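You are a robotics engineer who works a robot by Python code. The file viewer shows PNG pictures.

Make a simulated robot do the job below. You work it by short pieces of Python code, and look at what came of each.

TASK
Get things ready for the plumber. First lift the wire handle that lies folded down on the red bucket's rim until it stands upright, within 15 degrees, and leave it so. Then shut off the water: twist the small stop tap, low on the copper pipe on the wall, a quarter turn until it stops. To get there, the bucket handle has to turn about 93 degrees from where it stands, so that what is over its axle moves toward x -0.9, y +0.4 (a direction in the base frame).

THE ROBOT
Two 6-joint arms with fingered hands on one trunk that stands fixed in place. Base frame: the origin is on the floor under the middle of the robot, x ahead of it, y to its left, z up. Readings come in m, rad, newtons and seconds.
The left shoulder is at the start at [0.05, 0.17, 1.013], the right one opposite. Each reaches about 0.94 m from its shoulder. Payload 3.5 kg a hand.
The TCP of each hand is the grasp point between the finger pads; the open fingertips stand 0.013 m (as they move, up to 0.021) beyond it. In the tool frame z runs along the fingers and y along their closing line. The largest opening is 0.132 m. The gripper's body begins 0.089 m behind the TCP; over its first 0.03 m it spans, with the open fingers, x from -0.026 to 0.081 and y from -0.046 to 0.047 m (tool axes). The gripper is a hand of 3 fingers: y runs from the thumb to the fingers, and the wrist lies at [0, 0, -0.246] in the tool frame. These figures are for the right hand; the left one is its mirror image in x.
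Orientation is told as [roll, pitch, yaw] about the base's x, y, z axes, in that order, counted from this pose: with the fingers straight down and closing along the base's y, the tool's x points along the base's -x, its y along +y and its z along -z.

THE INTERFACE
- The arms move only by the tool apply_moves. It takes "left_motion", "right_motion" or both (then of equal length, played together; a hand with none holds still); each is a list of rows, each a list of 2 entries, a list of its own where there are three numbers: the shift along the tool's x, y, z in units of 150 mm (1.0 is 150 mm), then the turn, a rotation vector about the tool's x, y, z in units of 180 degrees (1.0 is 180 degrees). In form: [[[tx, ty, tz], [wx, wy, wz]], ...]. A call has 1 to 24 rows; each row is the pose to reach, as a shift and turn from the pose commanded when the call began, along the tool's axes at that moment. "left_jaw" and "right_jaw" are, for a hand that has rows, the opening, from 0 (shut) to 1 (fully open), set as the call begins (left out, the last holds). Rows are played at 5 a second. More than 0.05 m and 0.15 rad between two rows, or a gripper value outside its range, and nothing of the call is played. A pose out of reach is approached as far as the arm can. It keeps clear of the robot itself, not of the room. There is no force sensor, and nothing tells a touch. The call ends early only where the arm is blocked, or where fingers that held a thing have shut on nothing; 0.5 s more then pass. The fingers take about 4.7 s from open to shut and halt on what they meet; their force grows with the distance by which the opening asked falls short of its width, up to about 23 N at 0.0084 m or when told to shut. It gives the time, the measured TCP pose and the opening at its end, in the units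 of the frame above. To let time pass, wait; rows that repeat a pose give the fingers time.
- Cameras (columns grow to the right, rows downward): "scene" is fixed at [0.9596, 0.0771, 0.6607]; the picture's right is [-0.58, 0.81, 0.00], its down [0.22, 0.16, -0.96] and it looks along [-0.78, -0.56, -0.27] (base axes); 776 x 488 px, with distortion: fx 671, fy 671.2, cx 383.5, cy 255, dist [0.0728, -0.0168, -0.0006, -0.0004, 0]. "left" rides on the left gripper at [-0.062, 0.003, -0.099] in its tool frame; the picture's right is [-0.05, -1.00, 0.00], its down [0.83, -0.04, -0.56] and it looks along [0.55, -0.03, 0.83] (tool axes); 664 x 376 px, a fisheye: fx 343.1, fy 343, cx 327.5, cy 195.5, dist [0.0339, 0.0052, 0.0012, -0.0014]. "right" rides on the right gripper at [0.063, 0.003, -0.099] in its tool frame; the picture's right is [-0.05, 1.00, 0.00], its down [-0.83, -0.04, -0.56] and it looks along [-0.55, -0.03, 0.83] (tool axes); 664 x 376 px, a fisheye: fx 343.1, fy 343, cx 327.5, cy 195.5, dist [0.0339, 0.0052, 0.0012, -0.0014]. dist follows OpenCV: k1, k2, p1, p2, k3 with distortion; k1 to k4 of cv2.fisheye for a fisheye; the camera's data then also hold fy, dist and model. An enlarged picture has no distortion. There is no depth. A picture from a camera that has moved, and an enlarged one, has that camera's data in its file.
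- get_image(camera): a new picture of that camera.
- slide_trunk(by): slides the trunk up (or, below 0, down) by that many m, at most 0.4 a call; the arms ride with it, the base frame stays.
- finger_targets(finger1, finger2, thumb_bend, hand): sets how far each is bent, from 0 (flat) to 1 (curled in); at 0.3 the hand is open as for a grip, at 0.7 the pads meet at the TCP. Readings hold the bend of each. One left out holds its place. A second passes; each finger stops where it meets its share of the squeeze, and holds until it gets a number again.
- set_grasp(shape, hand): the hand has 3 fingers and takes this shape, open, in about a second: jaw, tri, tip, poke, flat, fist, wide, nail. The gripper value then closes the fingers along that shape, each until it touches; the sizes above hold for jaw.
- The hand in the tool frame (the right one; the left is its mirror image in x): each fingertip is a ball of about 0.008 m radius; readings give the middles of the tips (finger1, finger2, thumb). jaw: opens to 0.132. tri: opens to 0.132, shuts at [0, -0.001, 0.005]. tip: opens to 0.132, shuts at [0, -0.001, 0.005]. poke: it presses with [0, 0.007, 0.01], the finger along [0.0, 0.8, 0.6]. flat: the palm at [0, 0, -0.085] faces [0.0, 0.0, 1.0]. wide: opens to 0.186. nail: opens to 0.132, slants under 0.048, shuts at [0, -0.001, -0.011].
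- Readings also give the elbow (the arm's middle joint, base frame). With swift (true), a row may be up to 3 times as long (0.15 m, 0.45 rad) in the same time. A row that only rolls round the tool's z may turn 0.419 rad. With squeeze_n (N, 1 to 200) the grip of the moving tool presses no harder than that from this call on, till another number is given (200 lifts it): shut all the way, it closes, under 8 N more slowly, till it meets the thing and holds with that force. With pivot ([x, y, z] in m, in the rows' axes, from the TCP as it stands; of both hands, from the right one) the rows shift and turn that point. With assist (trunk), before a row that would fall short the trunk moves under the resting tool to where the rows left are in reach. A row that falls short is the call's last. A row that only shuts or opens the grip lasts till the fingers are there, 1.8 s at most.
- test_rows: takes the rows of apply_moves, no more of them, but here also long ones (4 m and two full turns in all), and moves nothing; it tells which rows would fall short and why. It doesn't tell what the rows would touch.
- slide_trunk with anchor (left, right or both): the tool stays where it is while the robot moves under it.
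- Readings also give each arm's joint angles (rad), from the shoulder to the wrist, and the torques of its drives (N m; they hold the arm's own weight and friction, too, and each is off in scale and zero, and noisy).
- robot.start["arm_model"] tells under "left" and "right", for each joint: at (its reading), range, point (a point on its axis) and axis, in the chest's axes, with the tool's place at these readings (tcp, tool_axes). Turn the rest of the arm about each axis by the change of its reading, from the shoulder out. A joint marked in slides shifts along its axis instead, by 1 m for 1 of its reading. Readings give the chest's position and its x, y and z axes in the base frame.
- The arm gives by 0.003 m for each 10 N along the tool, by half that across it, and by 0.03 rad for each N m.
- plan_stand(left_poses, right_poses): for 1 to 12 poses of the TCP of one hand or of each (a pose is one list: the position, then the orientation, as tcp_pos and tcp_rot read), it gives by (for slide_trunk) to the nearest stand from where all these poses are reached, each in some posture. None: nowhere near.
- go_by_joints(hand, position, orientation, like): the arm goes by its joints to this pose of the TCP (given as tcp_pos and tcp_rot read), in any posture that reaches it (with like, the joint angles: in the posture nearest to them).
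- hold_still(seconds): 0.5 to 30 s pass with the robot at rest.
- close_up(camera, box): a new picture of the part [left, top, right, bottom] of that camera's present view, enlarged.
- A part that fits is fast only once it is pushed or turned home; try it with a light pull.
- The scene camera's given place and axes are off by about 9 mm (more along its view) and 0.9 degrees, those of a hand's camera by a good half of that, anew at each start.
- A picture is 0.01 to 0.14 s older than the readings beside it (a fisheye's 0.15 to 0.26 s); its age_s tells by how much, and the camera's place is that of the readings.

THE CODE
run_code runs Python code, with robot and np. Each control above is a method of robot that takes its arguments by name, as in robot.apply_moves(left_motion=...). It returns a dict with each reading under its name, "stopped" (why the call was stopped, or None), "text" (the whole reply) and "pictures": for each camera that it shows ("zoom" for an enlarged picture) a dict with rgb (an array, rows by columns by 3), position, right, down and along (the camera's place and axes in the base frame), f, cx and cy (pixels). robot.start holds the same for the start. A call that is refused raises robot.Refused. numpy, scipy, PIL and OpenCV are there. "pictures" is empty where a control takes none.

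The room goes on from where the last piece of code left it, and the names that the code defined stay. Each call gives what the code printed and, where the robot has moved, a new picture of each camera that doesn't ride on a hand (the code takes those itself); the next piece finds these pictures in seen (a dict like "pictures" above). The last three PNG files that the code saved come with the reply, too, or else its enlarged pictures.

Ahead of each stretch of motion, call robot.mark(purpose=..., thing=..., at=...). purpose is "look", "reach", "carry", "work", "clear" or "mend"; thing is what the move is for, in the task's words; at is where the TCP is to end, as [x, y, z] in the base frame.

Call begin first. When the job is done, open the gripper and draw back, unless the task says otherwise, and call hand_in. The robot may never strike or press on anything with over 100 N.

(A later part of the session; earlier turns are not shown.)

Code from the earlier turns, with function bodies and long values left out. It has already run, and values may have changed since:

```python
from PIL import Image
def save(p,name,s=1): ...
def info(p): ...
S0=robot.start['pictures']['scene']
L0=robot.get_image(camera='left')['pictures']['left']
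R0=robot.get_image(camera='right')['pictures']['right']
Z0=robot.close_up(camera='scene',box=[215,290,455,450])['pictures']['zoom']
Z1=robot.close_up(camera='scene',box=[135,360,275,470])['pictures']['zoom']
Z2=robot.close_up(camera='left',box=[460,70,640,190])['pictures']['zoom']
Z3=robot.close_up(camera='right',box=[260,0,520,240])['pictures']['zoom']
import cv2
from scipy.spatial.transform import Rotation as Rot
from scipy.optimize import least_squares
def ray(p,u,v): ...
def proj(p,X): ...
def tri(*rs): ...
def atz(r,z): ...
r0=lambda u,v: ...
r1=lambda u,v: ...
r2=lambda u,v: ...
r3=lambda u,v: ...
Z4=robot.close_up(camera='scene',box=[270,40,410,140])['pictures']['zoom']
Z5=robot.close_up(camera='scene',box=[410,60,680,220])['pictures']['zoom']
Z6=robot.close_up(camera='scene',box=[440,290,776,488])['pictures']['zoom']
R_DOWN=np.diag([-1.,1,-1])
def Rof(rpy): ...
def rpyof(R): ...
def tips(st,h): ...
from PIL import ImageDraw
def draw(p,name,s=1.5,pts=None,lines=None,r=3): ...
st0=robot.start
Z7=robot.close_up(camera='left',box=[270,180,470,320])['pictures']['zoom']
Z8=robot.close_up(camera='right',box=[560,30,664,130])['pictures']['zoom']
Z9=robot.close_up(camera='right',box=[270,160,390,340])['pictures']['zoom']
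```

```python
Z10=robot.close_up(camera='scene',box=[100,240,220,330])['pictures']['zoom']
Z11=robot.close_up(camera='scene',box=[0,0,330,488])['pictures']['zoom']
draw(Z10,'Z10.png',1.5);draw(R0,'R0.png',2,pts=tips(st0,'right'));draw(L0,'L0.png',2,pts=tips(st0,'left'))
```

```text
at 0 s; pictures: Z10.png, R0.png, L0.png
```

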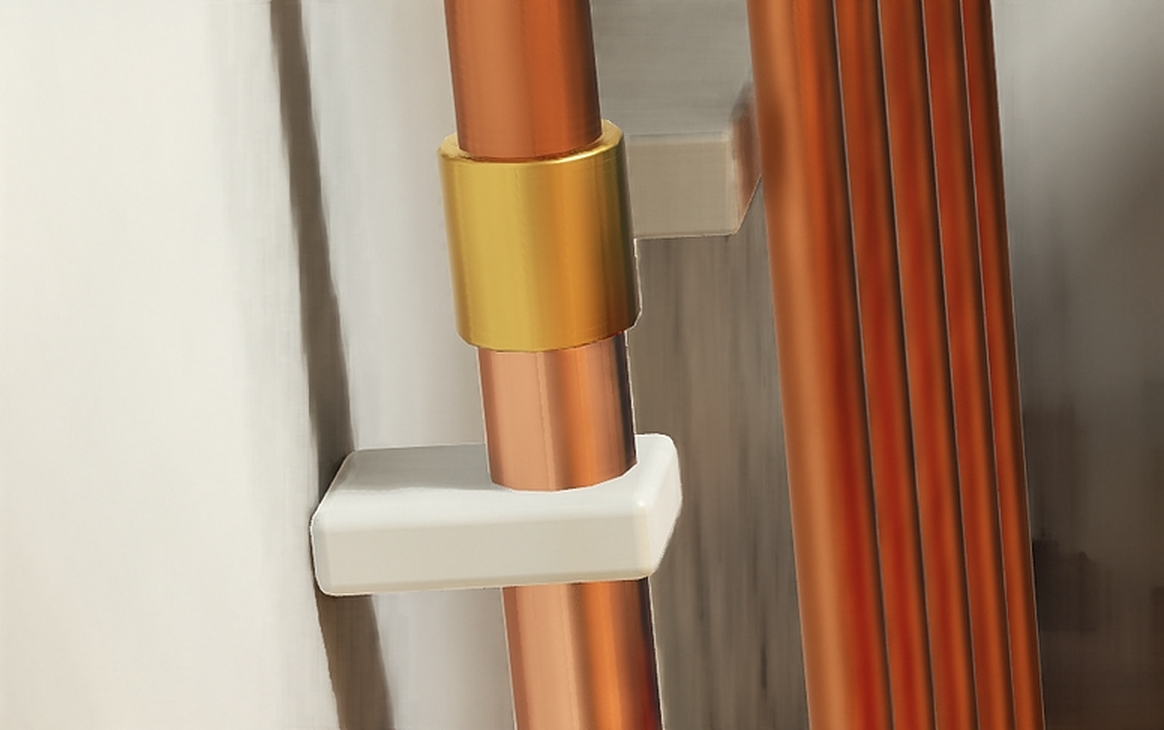

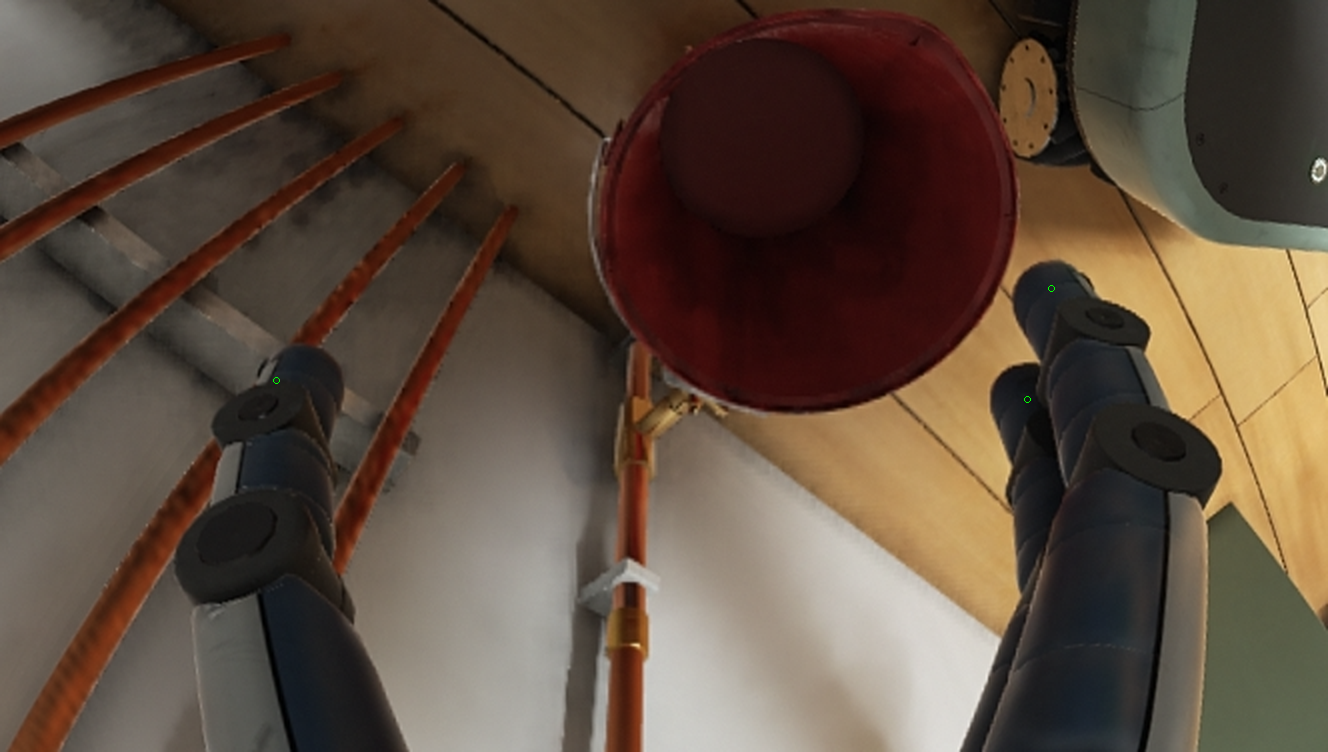

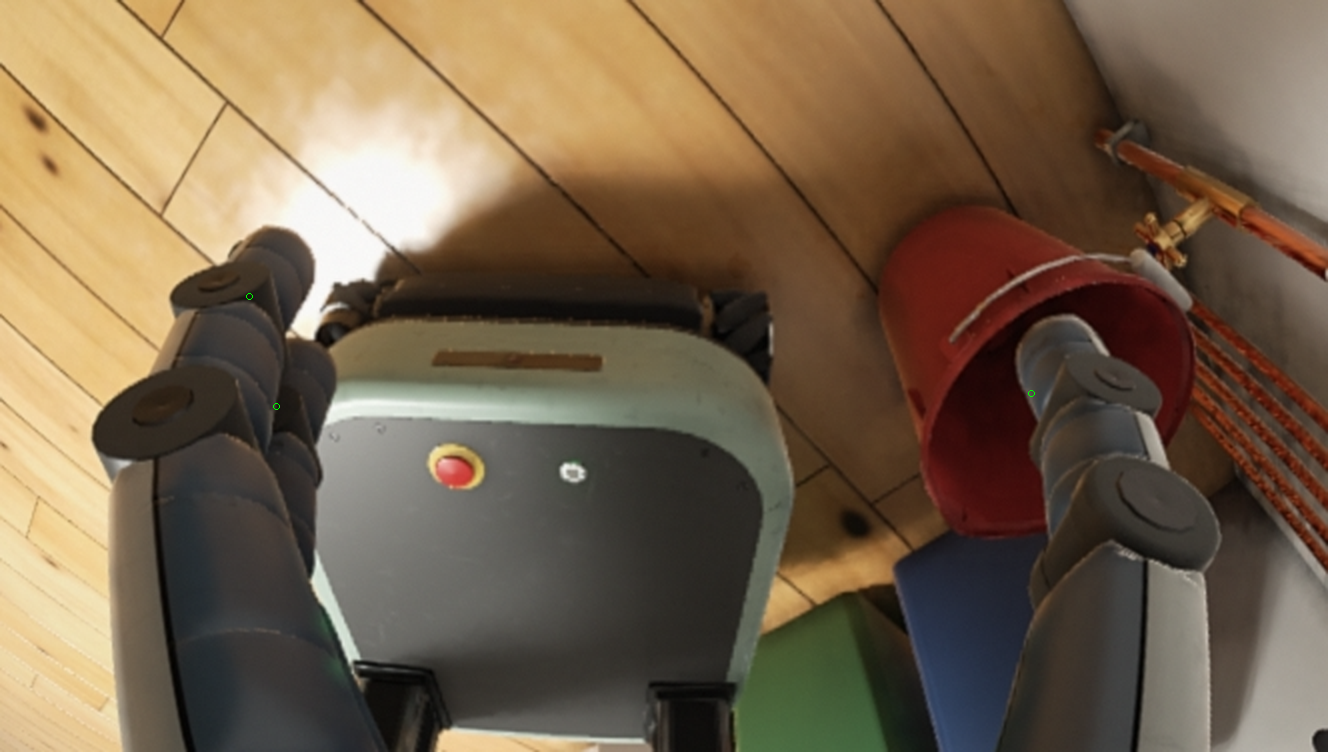

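```python
for p in (S0,Z0,Z1,Z4,Z5,Z6,Z10,Z11): p['cam']='scene'
for p in (L0,Z2,Z7): p['cam']='left'
for p in (R0,Z3,Z8,Z9): p['cam']='right'
CORR={c:np.zeros(6) for c in('scene','left','right')}
def cor(p,C=None):
    c=(C or CORR)[p['cam']]
    A=np.stack([p['right'],p['down'],p['along']],1)
    U,_,Vt=np.linalg.svd(A);A=U@Vt
    q=dict(p);q['position']=np.array(p['position'])+A@c[:3]
    B=A@Rot.from_rotvec(c[3:]).as_matrix()
    q['right'],q['down'],q['along']=B.T
    return q
def O(p,u,v,s,sig=2): return (p,(u+.5)/s-.5,(v+.5)/s-.5,sig/s)
LM={
'led':[O(Z6,810,458,1.5),O(Z7,119,550,2),O(Z8,820,530,1.5)],
's1':[O(Z6,467,400,1.5),O(Z7,525,488,2),O(Z8,377,641,1.5)],
's2':[O(Z6,409,335,1.5),O(Z7,641,593,2),O(Z8,316,519,1.5)],
'f1':[O(Z6,181,572,1.5),O(Z7,924,524,2)],
'f2':[O(Z6,117,464,1.5),O(Z7,1058,656,2)],
'sc':[O(Z6,520,550,1.5),O(Z7,388,278,2)],
'sc2':[O(Z6,346,363,1.5),O(Z7,698,505,2),O(Z8,215,628,1.5)],
'cs':[O(Z6,802,99,1.5),O(Z7,361,1263,2)],
'hinge':[O(Z0,572,338,1,2),O(Z2,83,948,2,3)],
'rib':[O(Z0,394,432,1,2),O(Z2,238,768,2,3)],
'ring':[O(Z1,608,360,1.5,3),O(Z2,811,628,2,3),O(Z9,719,304,2,4)],
'bodytop':[O(Z1,326,177,1.5,3),O(Z2,1118,560,2,4),O(Z9,576,541,2,4)],
'coup':[O(Z10,531,142,1.5,3),O(Z9,546,1218,2,4)],
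'clamp':[O(Z10,563,470,1.5,4),O(Z9,556,968,2,6)],
'top':[O(Z1,717,203,1.5,4),O(Z2,808,712,2,4),O(Z9,789,310,2,5)],
'near':[O(Z1,718,415,1.5,4),O(Z2,710,610,2,4),O(Z9,882,320,2,5)],
'bot':[O(Z1,736,490,1.5,4),O(Z2,660,643,2,5)],
'cap':[O(Z1,777,345,1.5,3),O(Z2,701,690,2,3)],
'gripnear':[O(Z1,922,250,1.5,4),O(Z2,648,725,2,5)],
'gripfar':[O(Z1,790,82,1.5,6),O(Z2,818,826,2,6)],
}
ZFIX={'f1':0,'f2':0}
tr=tips(st0,'right');tl=tips(st0,'left')
KN=[(tr[0],O(Z4,838,640,1.5,6)),(tr[1],O(Z4,766,650,1.5,5)),(tr[2],O(Z4,238,594,1.5,5)),
    (tl[0],O(Z5,986,566,1.5,7)),(tl[1],O(Z5,1034,541,1.5,10)),(tl[2],O(Z5,141,458,1.5,7)),
    (tr[0],O(R0,1053,299,2,5)),(tr[1],O(R0,1027,401,2,5)),(tr[2],O(R0,302,386,2,5)),
    (tl[0],O(L0,275,266,2,5)),(tl[1],O(L0,299,374,2,5)),(tl[2],O(L0,1060,357,2,5))]
SAMEXY=[('bodytop','coup'),('bodytop','clamp')]
SAMEZ=[('s1','s2'),('ring','cap')]
def BA():
    global CORR,PT
    names=list(LM);cams=list(CORR)
    X0=[tri(*[ray(cor(o[0]),o[1],o[2]) for o in LM[n]])[0] for n in names]
    def unpack(x):
        return {c:x[6*i:6*i+6] for i,c in enumerate(cams)},{n:x[18+3*i:21+3*i] for i,n in enumerate(names)}
    def res(x,verb=False):
        C,P=unpack(x);r=[];cache={}
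        def pr(o,X):
            k=id(o[0])
            if k not in cache: cache[k]=cor(o[0],C)
            return (proj(cache[k],X)[0]-[o[1],o[2]])/o[3]
        for n in names:
            e=[pr(o,P[n]) for o in LM[n]];r+=e
            if verb: print(n,P[n],np.round(np.ravel(e),1))
        for X,o in KN:
            r.append(pr(o,X))
            if verb: print('kn',np.round(r[-1],1),end=' ')
        for n,z in ZFIX.items(): r.append([(P[n][2]-z)/.001])
        for a,b in SAMEXY: r.append((P[a]-P[b])[:2]/.0005)
        for a,b in SAMEZ: r.append((P[a]-P[b])[2:]/.0005)
        r.append(C['scene']/[.007,.007,.012,.012,.012,.012])
        for c in('left','right'): r.append(C[c]/[.004,.004,.005,.007,.007,.007])
        return np.concatenate(r)
    s=least_squares(res,np.concatenate([CORR[c] for c in cams]+X0),x_scale=.01,loss='soft_l1',f_scale=2)
    res(s.x,True);CORR,PT=unpack(s.x);print();print(CORR)
BA()
```

```text
led [ 0.2048 -0.0476  0.2622] [-0.3  0.1 -0.1 -0.   0.1 -0. ]
s1 [ 0.2295 -0.1534  0.2604] [ 0.4 -0.  -0.   0.1 -0.3  0. ]
s2 [ 0.1949 -0.1882  0.2604] [ 0.2 -0.2  0.2 -0.1  0.1  0. ]
f1 [ 0.0082 -0.3607  0.    ] [-0.2  0.1 -0.1  0.1]
f2 [-0.0647 -0.4356  0.0001] [-0.1  0.4  0.   0.2]
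sc [ 0.2814 -0.1151  0.2422] [ 0.2 -0.   0.1 -0.1]
sc2 [ 0.224  -0.2     0.2577] [ 0.1  0.   0.2 -0.1  0.1 -0.1]
cs [-0.112  -0.1271  0.2677] [-0.  0. -0.  0.]
hinge [ 0.3357 -0.3409  0.2435] [-0.2 -0.1 -0.2  0. ]
rib [ 0.3883 -0.3927  0.2072] [ 0.  0.  0. -0.]
ring [ 0.4434 -0.5668  0.2003] [-0.5 -0.7 -0.4 -0.5  0.4 -0.5]
bodytop [ 0.4785 -0.6029  0.2442] [ 0.2  0.2  0.1  0.  -0.4  0.3]
coup [ 0.4785 -0.603   0.4192] [ 0.1  0.1 -0.1  0.2]
clamp [ 0.4785 -0.603   0.3665] [0.2 0.1 0.  0.2]
top [ 0.4249 -0.552   0.2313] [ 0.2  0.1 -0.   0.1 -0.2  0.3]
near [ 0.4481 -0.5286  0.203 ] [ 0.  -0.1  0.2 -0.3  0.1 -0.3]
bot [ 0.4263 -0.5505  0.1674] [0.3 0.2 0.7 0. ]
cap [ 0.4203 -0.5427  0.2004] [-0.1  0.3 -0.   0.4]
gripnear [ 0.4198 -0.4995  0.2355] [-0. -0. -0. -0.]
gripfar [ 0.3903 -0.5684  0.2395] [-0.3 -0.2 -0.4 -0. ]
kn [ 0.1 -0.5] kn [0.3 0. ] kn [-0.7  0.1] kn [-0.2  0.4] kn [0.  0.1] kn [ 0.  -0.5] kn [-0.3 -0.4] kn [0.3 0.4] kn [ 0.2 -0.2] kn [-0.1 -0.8] kn [-0.1  0.6] kn [-0.5  0.9] 
{'scene': array([ 0.0061,  0.0002, -0.0056, -0.0208,  0.0029, -0.0024]), 'left': array([-0.0058,  0.0057,  0.0008, -0.0032,  0.0003,  0.0022]), 'right': array([-0.0025, -0.001 , -0.0052, -0.0015, -0.0042, -0.0005])}
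at 0 s; pictures: none, as the robot has not moved
```

```python
def rr(p,u,v,s): return ray(cor(p),(u+.5)/s-.5,(v+.5)/s-.5)
Z12=robot.close_up(camera='scene',box=[222,345,352,425])['pictures']['zoom'];Z12['cam']='scene'
Z13=robot.close_up(camera='left',box=[520,110,605,165])['pictures']['zoom'];Z13['cam']='left'
Z14=robot.close_up(camera='right',box=[280,55,370,200])['pictures']['zoom'];Z14['cam']='right'
draw(Z12,'Z12.png',2);draw(Z13,'Z13.png',2);draw(Z14,'Z14.png',2)
print('far hinge',atz(rr(Z3,214,520,2),.2435))
print('notch spout',tri(rr(Z0,668,127,1),rr(Z3,962,219,2)))
print('notch far',tri(rr(Z0,438,75,1),rr(Z3,412,320,2)))
print('notch l',tri(rr(Z0,195,123,1),rr(Z3,225,774,2),rr(Z2,778,1115,2)))
rim3=[(203,660),(210,780),(250,910),(345,1025),(470,1095),(640,1121),(840,1078),(1000,975),(1115,835),(1170,680),(1184,560),(565,203),(400,305),(260,480)]
def circ(P):
    s=least_squares(lambda c:np.hypot(P[:,0]-c[0],P[:,1]-c[1])-c[2],[.27,-.48,.13]);return s.x,s.fun
for z in(.255,.26,.265,.27):
    print(z,circ(np.array([atz(rr(Z3,u,v,2),z) for u,v in rim3])))
```

```text
far hinge [ 0.2118 -0.6021  0.2435]
notch spout (array([ 0.1485, -0.4115,  0.2543]), [0.0001, 0.0001])
notch far (array([ 0.1632, -0.5462,  0.2552]), [0.0003, 0.0003])
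notch l (array([ 0.2841, -0.6055,  0.2535]), [0.0011, 0.0013, 0.0016])
0.255 (array([ 0.2765, -0.4693,  0.1414]), array([ 0.0003, -0.001 ,  0.0001, -0.0001, -0.0002, -0.0001,  0.0008,  0.0005,  0.0005, -0.0014, -0.0004,  0.0008,  0.0002, -0.    ]))
0.26 (array([ 0.2745, -0.4704,  0.1397]), array([ 0.0003, -0.001 ,  0.0001, -0.0001, -0.0002, -0.0001,  0.0008,  0.0005,  0.0004, -0.0014, -0.0004,  0.0008,  0.0002, -0.    ]))
0.265 (array([ 0.2726, -0.4716,  0.1379]), array([ 0.0003, -0.001 ,  0.0001, -0.0001, -0.0002, -0.0001,  0.0008,  0.0005,  0.0004, -0.0013, -0.0004,  0.0008,  0.0002, -0.    ]))
0.27 (array([ 0.2706, -0.4728,  0.1362]), array([ 0.0003, -0.001 ,  0.0001, -0.0001, -0.0002, -0.0001,  0.0008,  0.0005,  0.0004, -0.0013, -0.0004,  0.0008,  0.0002, -0.    ]))
at 0 s; pictures: Z12.png, Z13.png, Z14.png
```

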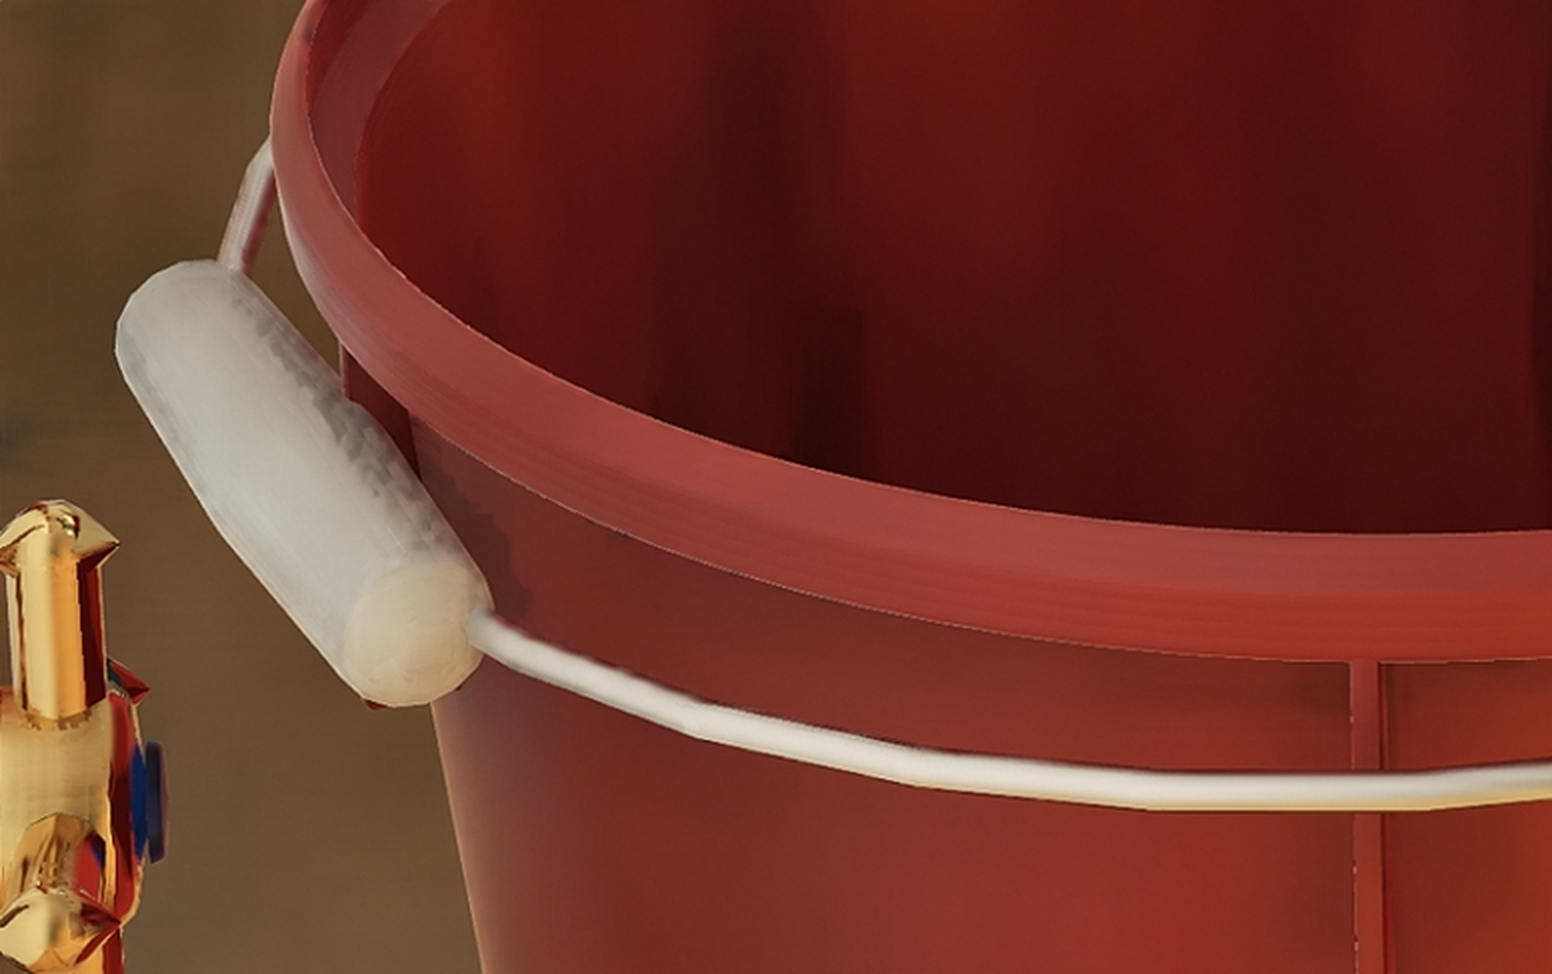

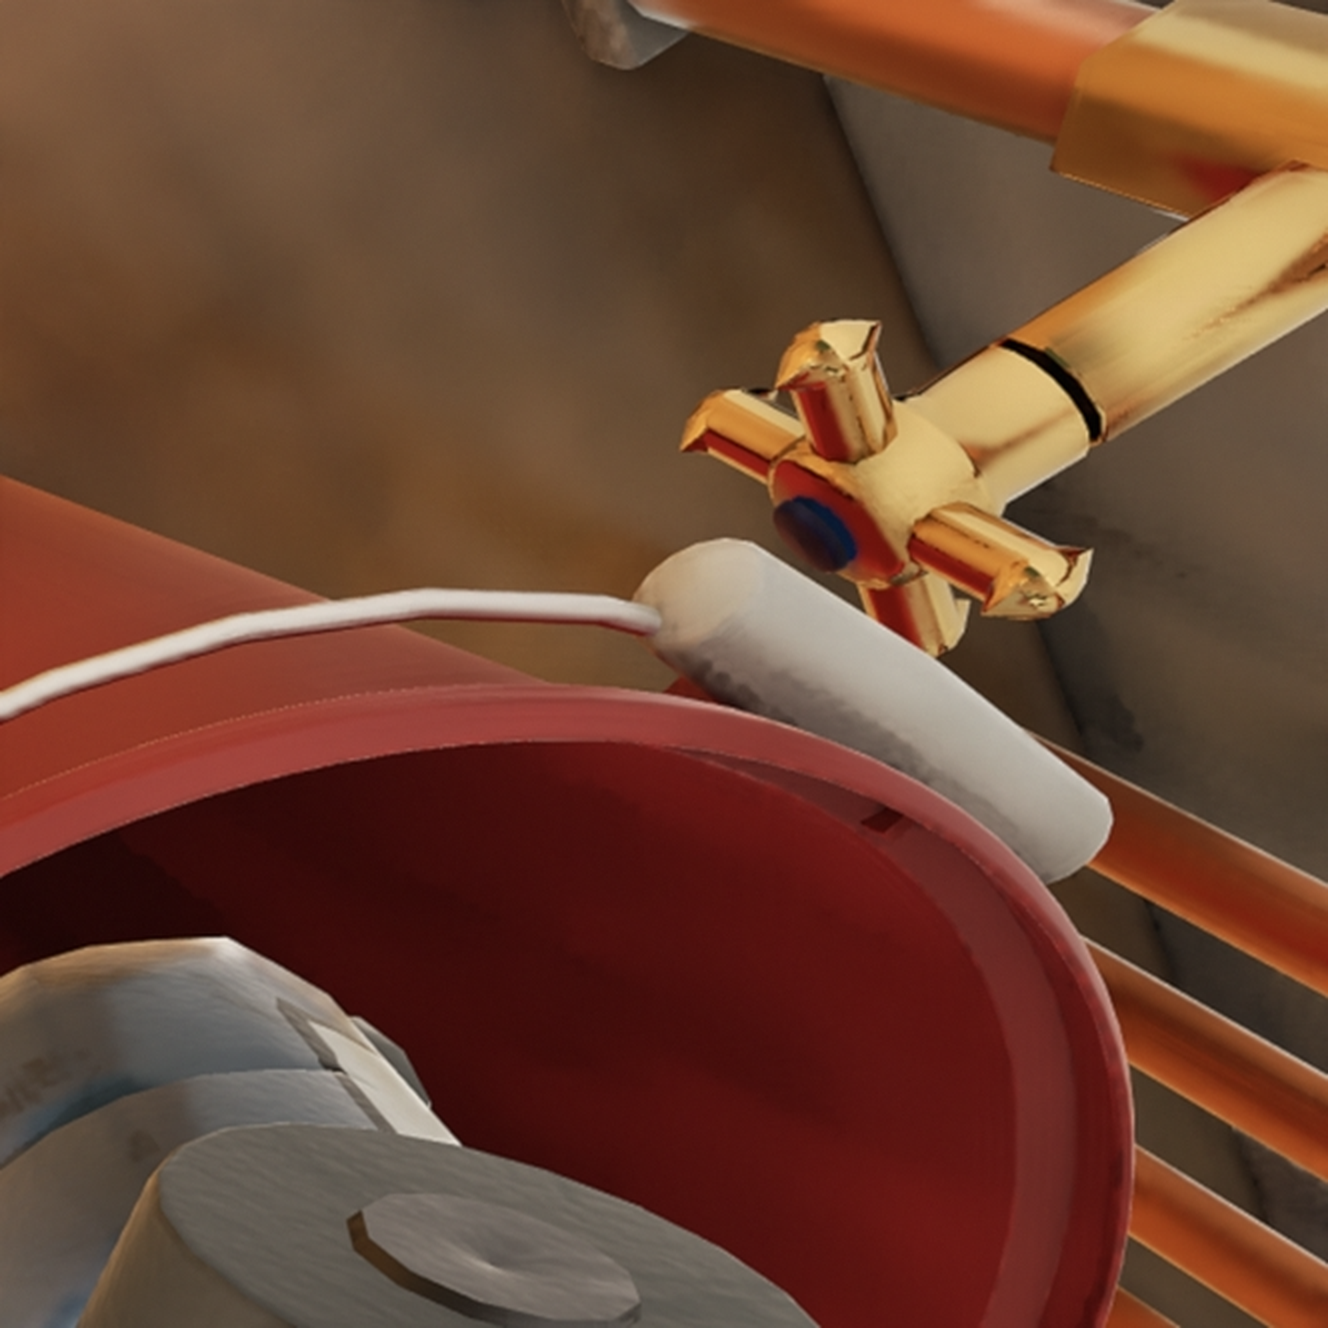

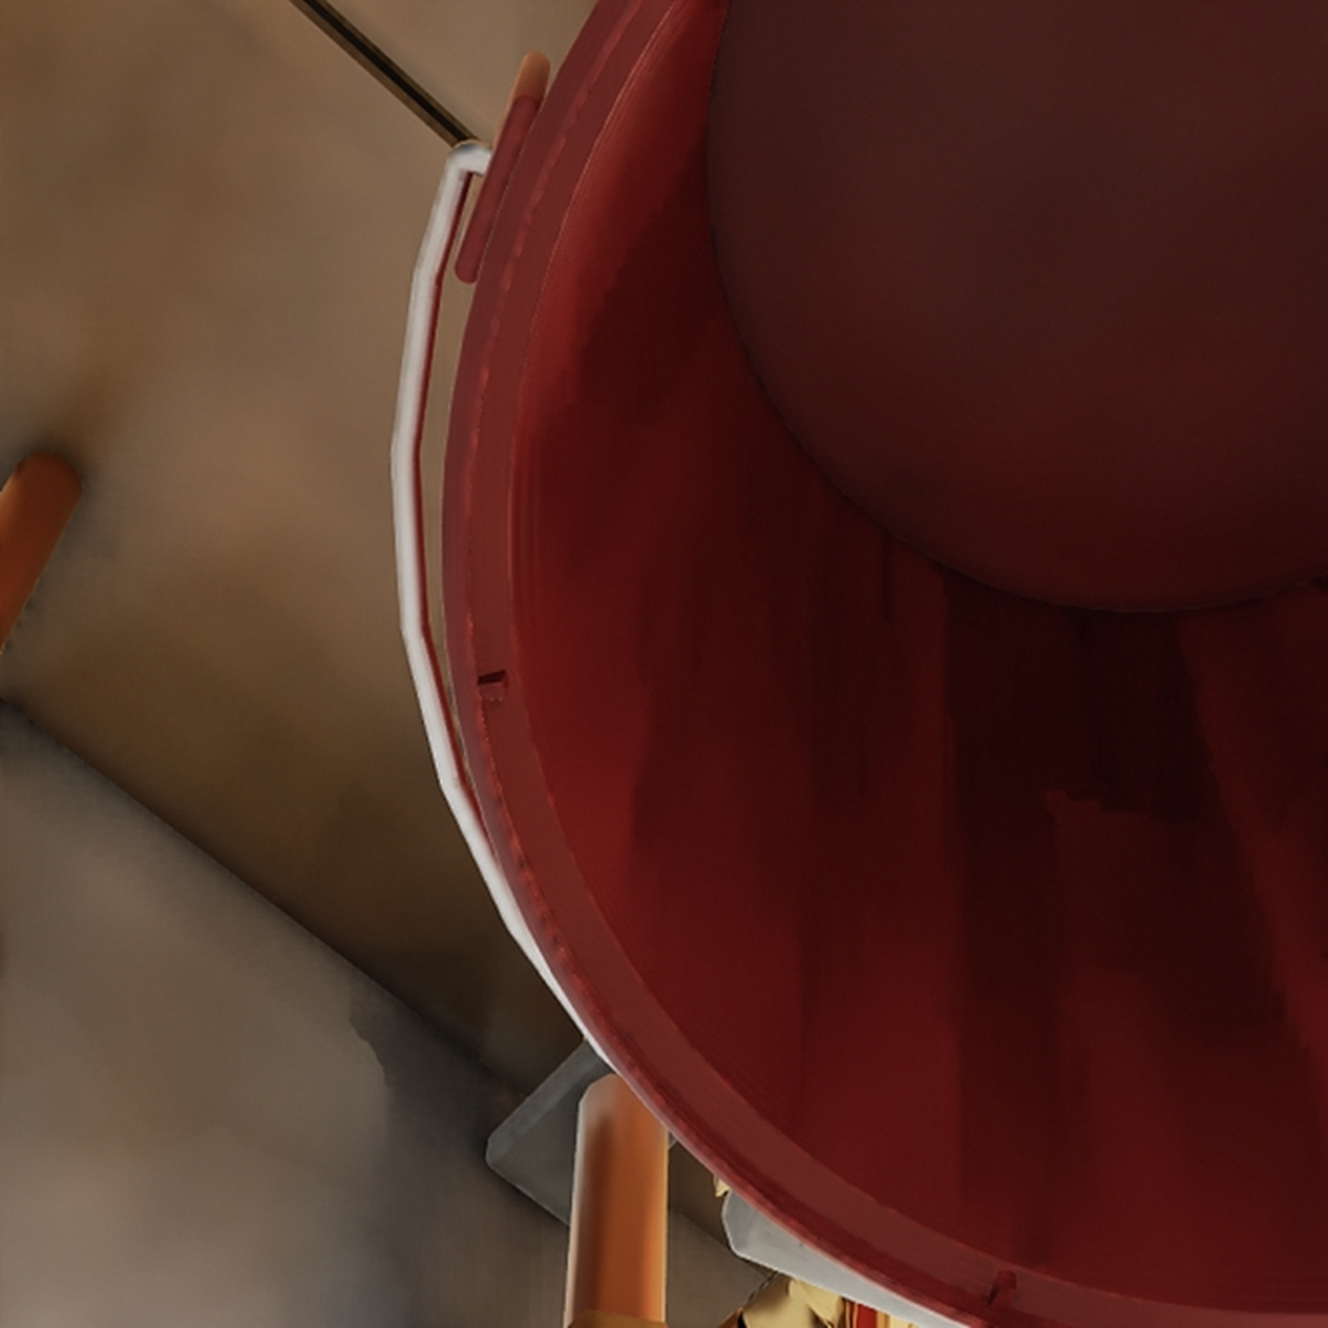

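```python
Hn=PT['hinge'];Hf=atz(rr(Z14,463,158,2),Hn[2])
Cb=(Hn+Hf)/2;ax=(Hn-Hf)/np.linalg.norm(Hn-Hf);uu=np.array([ax[1],-ax[0],0]);zz=np.array([0,0,1.])
print(Cb,ax,uu,np.linalg.norm(Hn-Hf)/2)
def loc(X): d=X-Cb;return np.array([d@uu,d@ax,d@zz,np.hypot(d@uu,d@ax),np.degrees(np.arctan2(d@ax,d@uu))])
for a,b in [((478,625),(655,622)),((703,717),(432,603)),((925,767),(245,629)),((415,635),(700,592))]:
    X,e=tri(rr(Z12,*a,2),rr(Z13,*b,2));print(X,e,loc(X))
def onplane(r,P,n): o,d=r;return o+d*((P-o)@n)/(d@n)
th0=np.radians(-3);nrm=-np.sin(th0)*uu+np.cos(th0)*zz
for a in[(478,625),(703,717),(925,767),(1160,790),(1420,791)]: print('S',loc(onplane(rr(Z12,*a,2),Cb,nrm)))
for a in[(655,622),(432,603),(245,629),(10,700)]: print('L',loc(onplane(rr(Z13,*a,2),Cb,nrm)))
for a in[(427,275),(405,455),(415,635),(455,785),(513,925)]: print('R',loc(onplane(rr(Z14,*a,2),Cb,nrm)))
def ring(r,z,c=Cb): a=np.linspace(0,2*np.pi,90);return np.stack([c[0]+r*np.cos(a),c[1]+r*np.sin(a),z+0*a],1)
def wire(th,R=.146):
    a=np.linspace(-np.pi/2,np.pi/2,61)[:,None];return Cb+R*np.sin(a)*ax+R*np.cos(a)*(np.cos(th)*uu+np.sin(th)*zz)
ls=[ring(.139,.254),ring(.139,.262),ring(.133,.264),wire(th0),ring(.122,.2),ring(.128,.25)]
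draw(cor(Z0),'a.png',2,lines=ls);draw(cor(Z2),'b.png',2,lines=ls)
for nm,r in [('wall1',rr(Z2,523,5,2)),('wall2',rr(Z2,650,345,2)),('wall3',rr(Z2,745,590,2)),('wallR1',rr(Z3,5,800,2)),('wallR2',rr(Z3,690,1320,2)),('pipe',rr(Z2,572,405,2)),('p2',rr(R0,510,210,2)),('p3',rr(R0,455,170,2)),('p4',rr(R0,400,122,2)),('p5',rr(R0,340,77,2)),('p6',rr(R0,283,42,2)),('mat',rr(R0,1231,503,2))]:
    print(nm,atz(r,0))
```

```text
[ 0.2739 -0.472   0.2435] [0.4268 0.9044 0.    ] [ 0.9044 -0.4268  0.    ] 0.14492343391641974
[ 0.4172 -0.4931  0.2371] [0.0002, 0.0002] [ 0.1386  0.0421 -0.0064  0.1449 16.8928]
[ 0.4188 -0.4582  0.2382] [0.0001, 0.0001] [ 0.1252  0.0743 -0.0054  0.1456 30.6943]
[ 0.4137 -0.4318  0.2388] [0.0004, 0.0004] [ 0.1093  0.096  -0.0047  0.1455 41.2927]
[ 0.4218 -0.498   0.2364] [0.0002, 0.0002] [ 0.1449  0.0396 -0.0072  0.1502 15.2815]
S [ 0.1381  0.0409 -0.0072  0.144  16.4994]
S [ 0.1244  0.0725 -0.0065  0.144  30.2379]
S [ 0.1085  0.0949 -0.0057  0.1442 41.1674]
S [ 0.0898  0.1126 -0.0047  0.144  51.4383]
S [ 0.0673  0.1276 -0.0035  0.1442 62.2055]
L [ 0.1388  0.0411 -0.0073  0.1448 16.4859]
L [ 0.1253  0.0732 -0.0066  0.1451 30.2766]
L [ 0.1096  0.0948 -0.0057  0.1449 40.8464]
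L [ 0.0855  0.1176 -0.0045  0.1454 53.9928]
R [  0.0169  -0.1442  -0.0009   0.1452 -83.3245]
R [  0.0426  -0.1386  -0.0022   0.145  -72.9183]
R [  0.0685  -0.1282  -0.0036   0.1453 -61.8882]
R [  0.0897  -0.1142  -0.0047   0.1452 -51.8655]
R [  0.1095  -0.0973  -0.0057   0.1465 -41.6296]
wall1 [ 0.6129 -0.5178  0.    ]
wall2 [ 0.502  -0.6257  0.    ]
wall3 [ 0.4048 -0.722   0.    ]
wallR1 [ 0.3933 -0.7381  0.    ]
wallR2 [ 0.7605 -0.3705  0.    ]
pipe [ 0.4776 -0.6044  0.    ]
p2 [ 0.3313 -0.7284 -0.    ]
p3 [ 0.2832 -0.7793  0.    ]
p4 [ 0.2266 -0.8285  0.    ]
p5 [ 0.1711 -0.8842  0.    ]
p6 [ 0.124  -0.9404  0.    ]
mat [0.8467 0.3969 0.    ]
at 0 s; pictures: a.png, b.png
```

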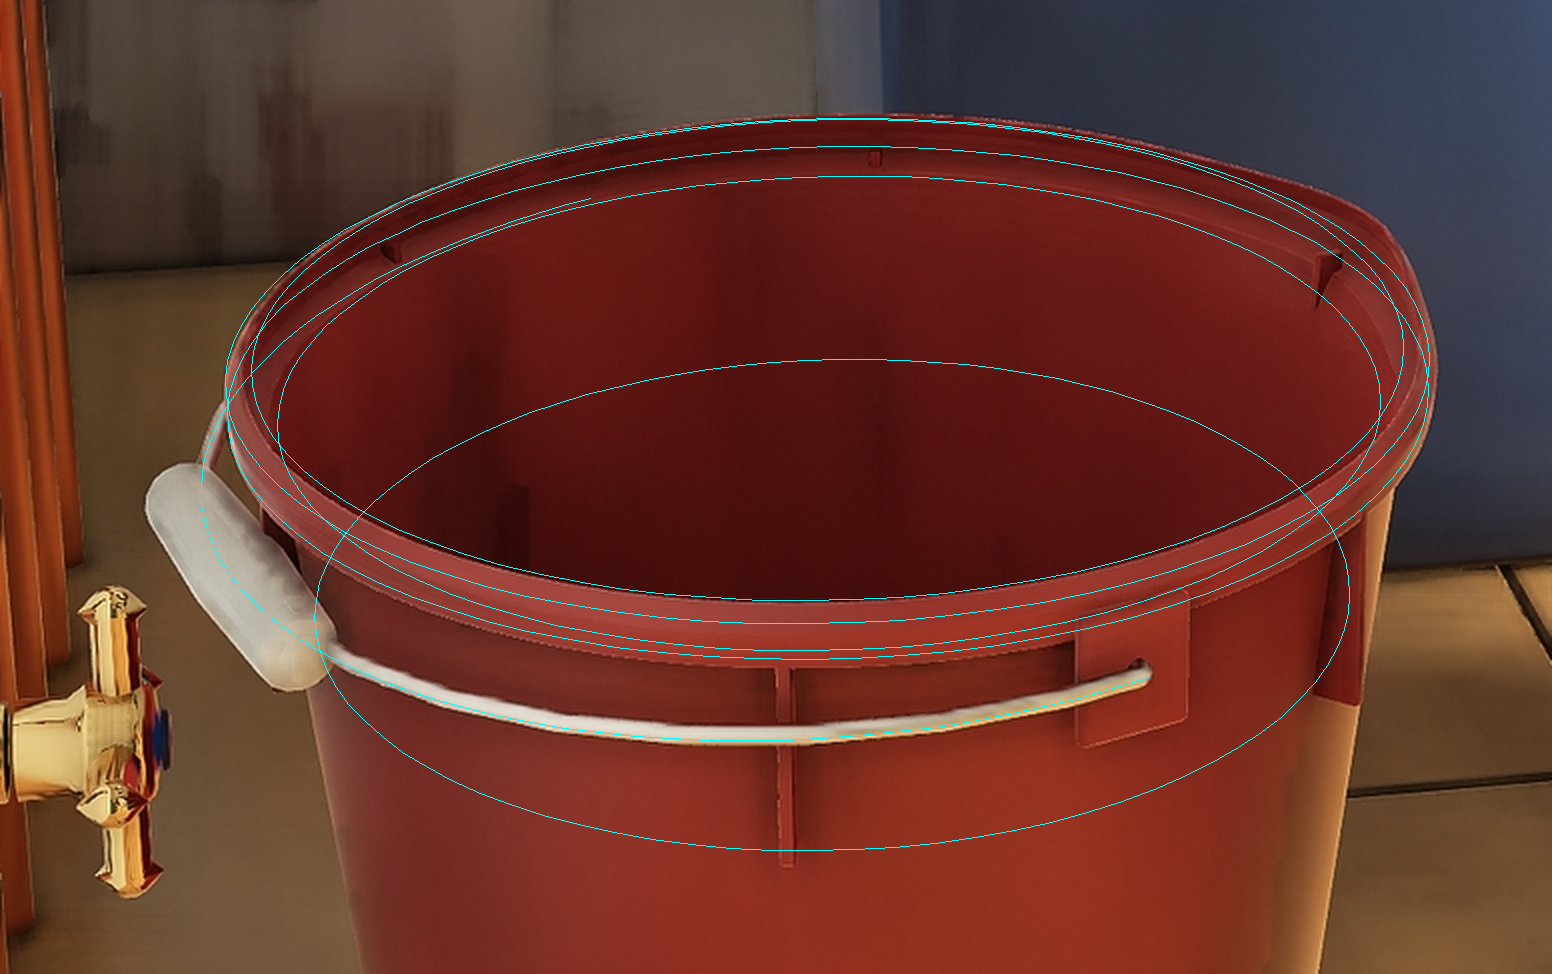

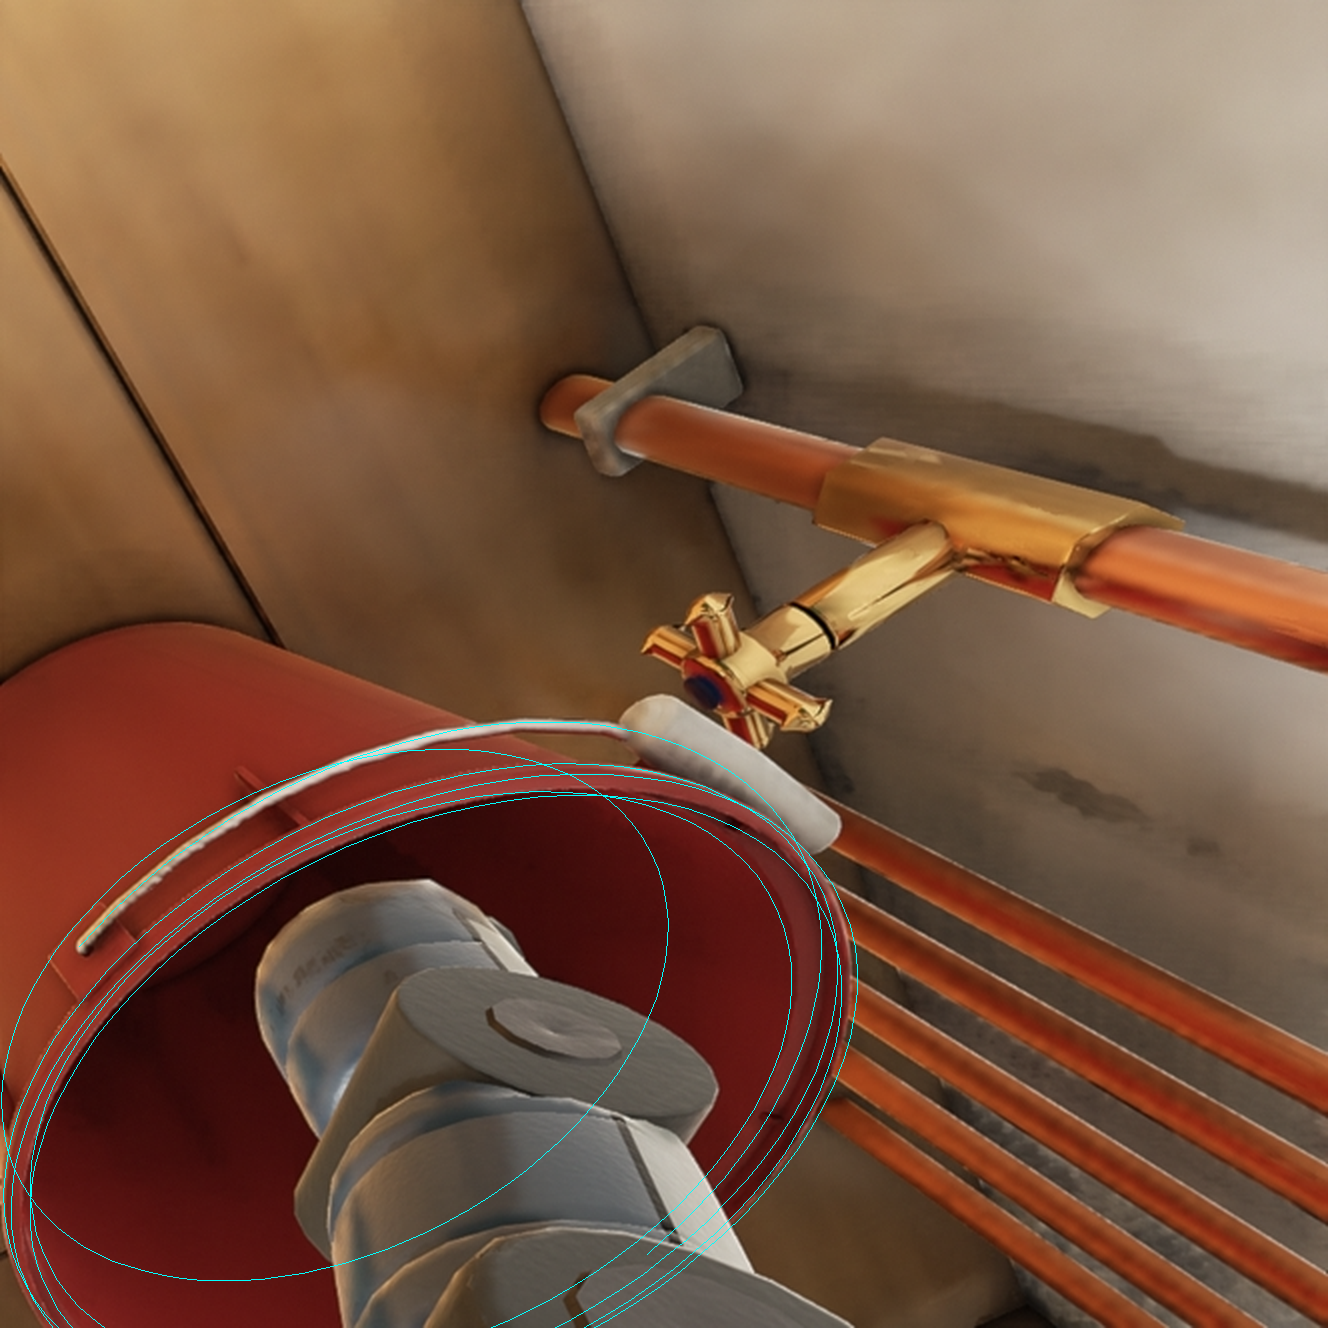

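```python
def tool(st,h,X): return (X-np.array(st[h+'_tcp_pos']))@Rof(st[h+'_tcp_rot'])
for a,b in[((900,184),(163,403)),((962,419),(220,283)),((208,159),(1152,498)),((135,344),(1113,376))]:
    X,e=tri(rr(Z5,*a,1.5),rr(L0,*b,2));print(tool(st0,'left',X),e)
for a,b in[((672,356),(1158,439)),((725,533),(1104,316)),((254,340),(236,535)),((214,496),(257,406))]:
    X,e=tri(rr(Z4,*a,1.5),rr(R0,*b,2));print(tool(st0,'right',X),e)
Pr=np.array(st0['right_tcp_pos'])
print('bases',tool(st0,'right',onplane(rr(Z4,583,135,1.5),Pr+[.012,0,0],np.array([1,0,0.]))),tool(st0,'right',onplane(rr(Z4,385,135,1.5),Pr,np.array([1,0,0.]))))
print('box',tool(st0,'right',onplane(rr(Z4,385,52,1.5),Pr,np.array([0,1,0.]))))
AM=robot.start['arm_model']
def fk(h,q,cz):
    m=AM[h];R=np.eye(3);t=np.zeros(3);pts=[]
    for i in range(7):
        a=np.array(m['axis'][i]);p=np.array(m['point'][i]);d=q[i]-m['at'][i]
        if m['slides'][i]: t=t+R@(a*d)
        elif np.linalg.norm(a)>0:
            Ri=Rot.from_rotvec(a/np.linalg.norm(a)*d).as_matrix();t=t+R@(p-Ri@p);R=R@Ri
        pts.append(R@p+t+[0,0,cz])
    return R@np.array(m['tcp'])+t+[0,0,cz],R@np.array(m['tool_axes']).T,np.array(pts)
def ik(h,P,R,cz,q0):
    idx=[0,1,3,4,5,6]
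    def f(x):
        q=np.zeros(7);q[idx]=x;p,r,_=fk(h,q,cz)
        return np.r_[p-P,.2*Rot.from_matrix(r@R.T).as_rotvec()]
    s=least_squares(f,np.array(q0)[idx],method='lm');q=np.zeros(7);q[idx]=s.x
    rg=np.array(AM[h]['range']);return q,bool(np.all(q>=rg[:,0]-1e-6) and np.all(q<=rg[:,1]+1e-6) and s.cost<1e-7)
print(fk('right',st0['right_joint angles'],1.012))
Z15=robot.close_up(camera='scene',box=[270,0,400,80])['pictures']['zoom'];Z15['cam']='scene'
draw(Z15,'a.png',1.5)
```

```text
[-0.0198  0.0591 -0.049 ] [0.0001, 0.0001]
[-0.0188  0.0708 -0.017 ] [0.0001, 0.0001]
[-0.0099 -0.0574 -0.0479] [0.0, 0.0]
[-0.0089 -0.0711 -0.0167] [0.0001, 0.0001]
[ 0.0181  0.0437 -0.0508] [0.0122, 0.0122]
[ 0.0152  0.0582 -0.0175] [0.0118, 0.0118]
[ 0.0025 -0.0655 -0.0448] [0.0037, 0.0037]
[ 0.0034 -0.0783 -0.0128] [0.004, 0.004]
bases [-0.012   0.0315 -0.0891] [ 0.     -0.0289 -0.0886]
box [-0.0325  0.0001 -0.1041]
(array([ 0.182 , -0.5662,  0.5654]), array([[-1.    ,  0.0009, -0.0003],
       [ 0.0009,  1.    , -0.0008],
       [ 0.0003, -0.0008, -1.    ]]), array([[ 0.0502, -0.1693,  0.8828],
       [ 0.0503, -0.1692,  1.0128],
       [ 0.1354, -0.4258,  0.8828],
       [ 0.1536, -0.4805,  0.8551],
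       [ 0.1536, -0.4805,  0.8551],
       [ 0.1821, -0.566 ,  0.8117],
       [ 0.182 , -0.5661,  0.7467]]))
at 0 s; pictures: a.png
```

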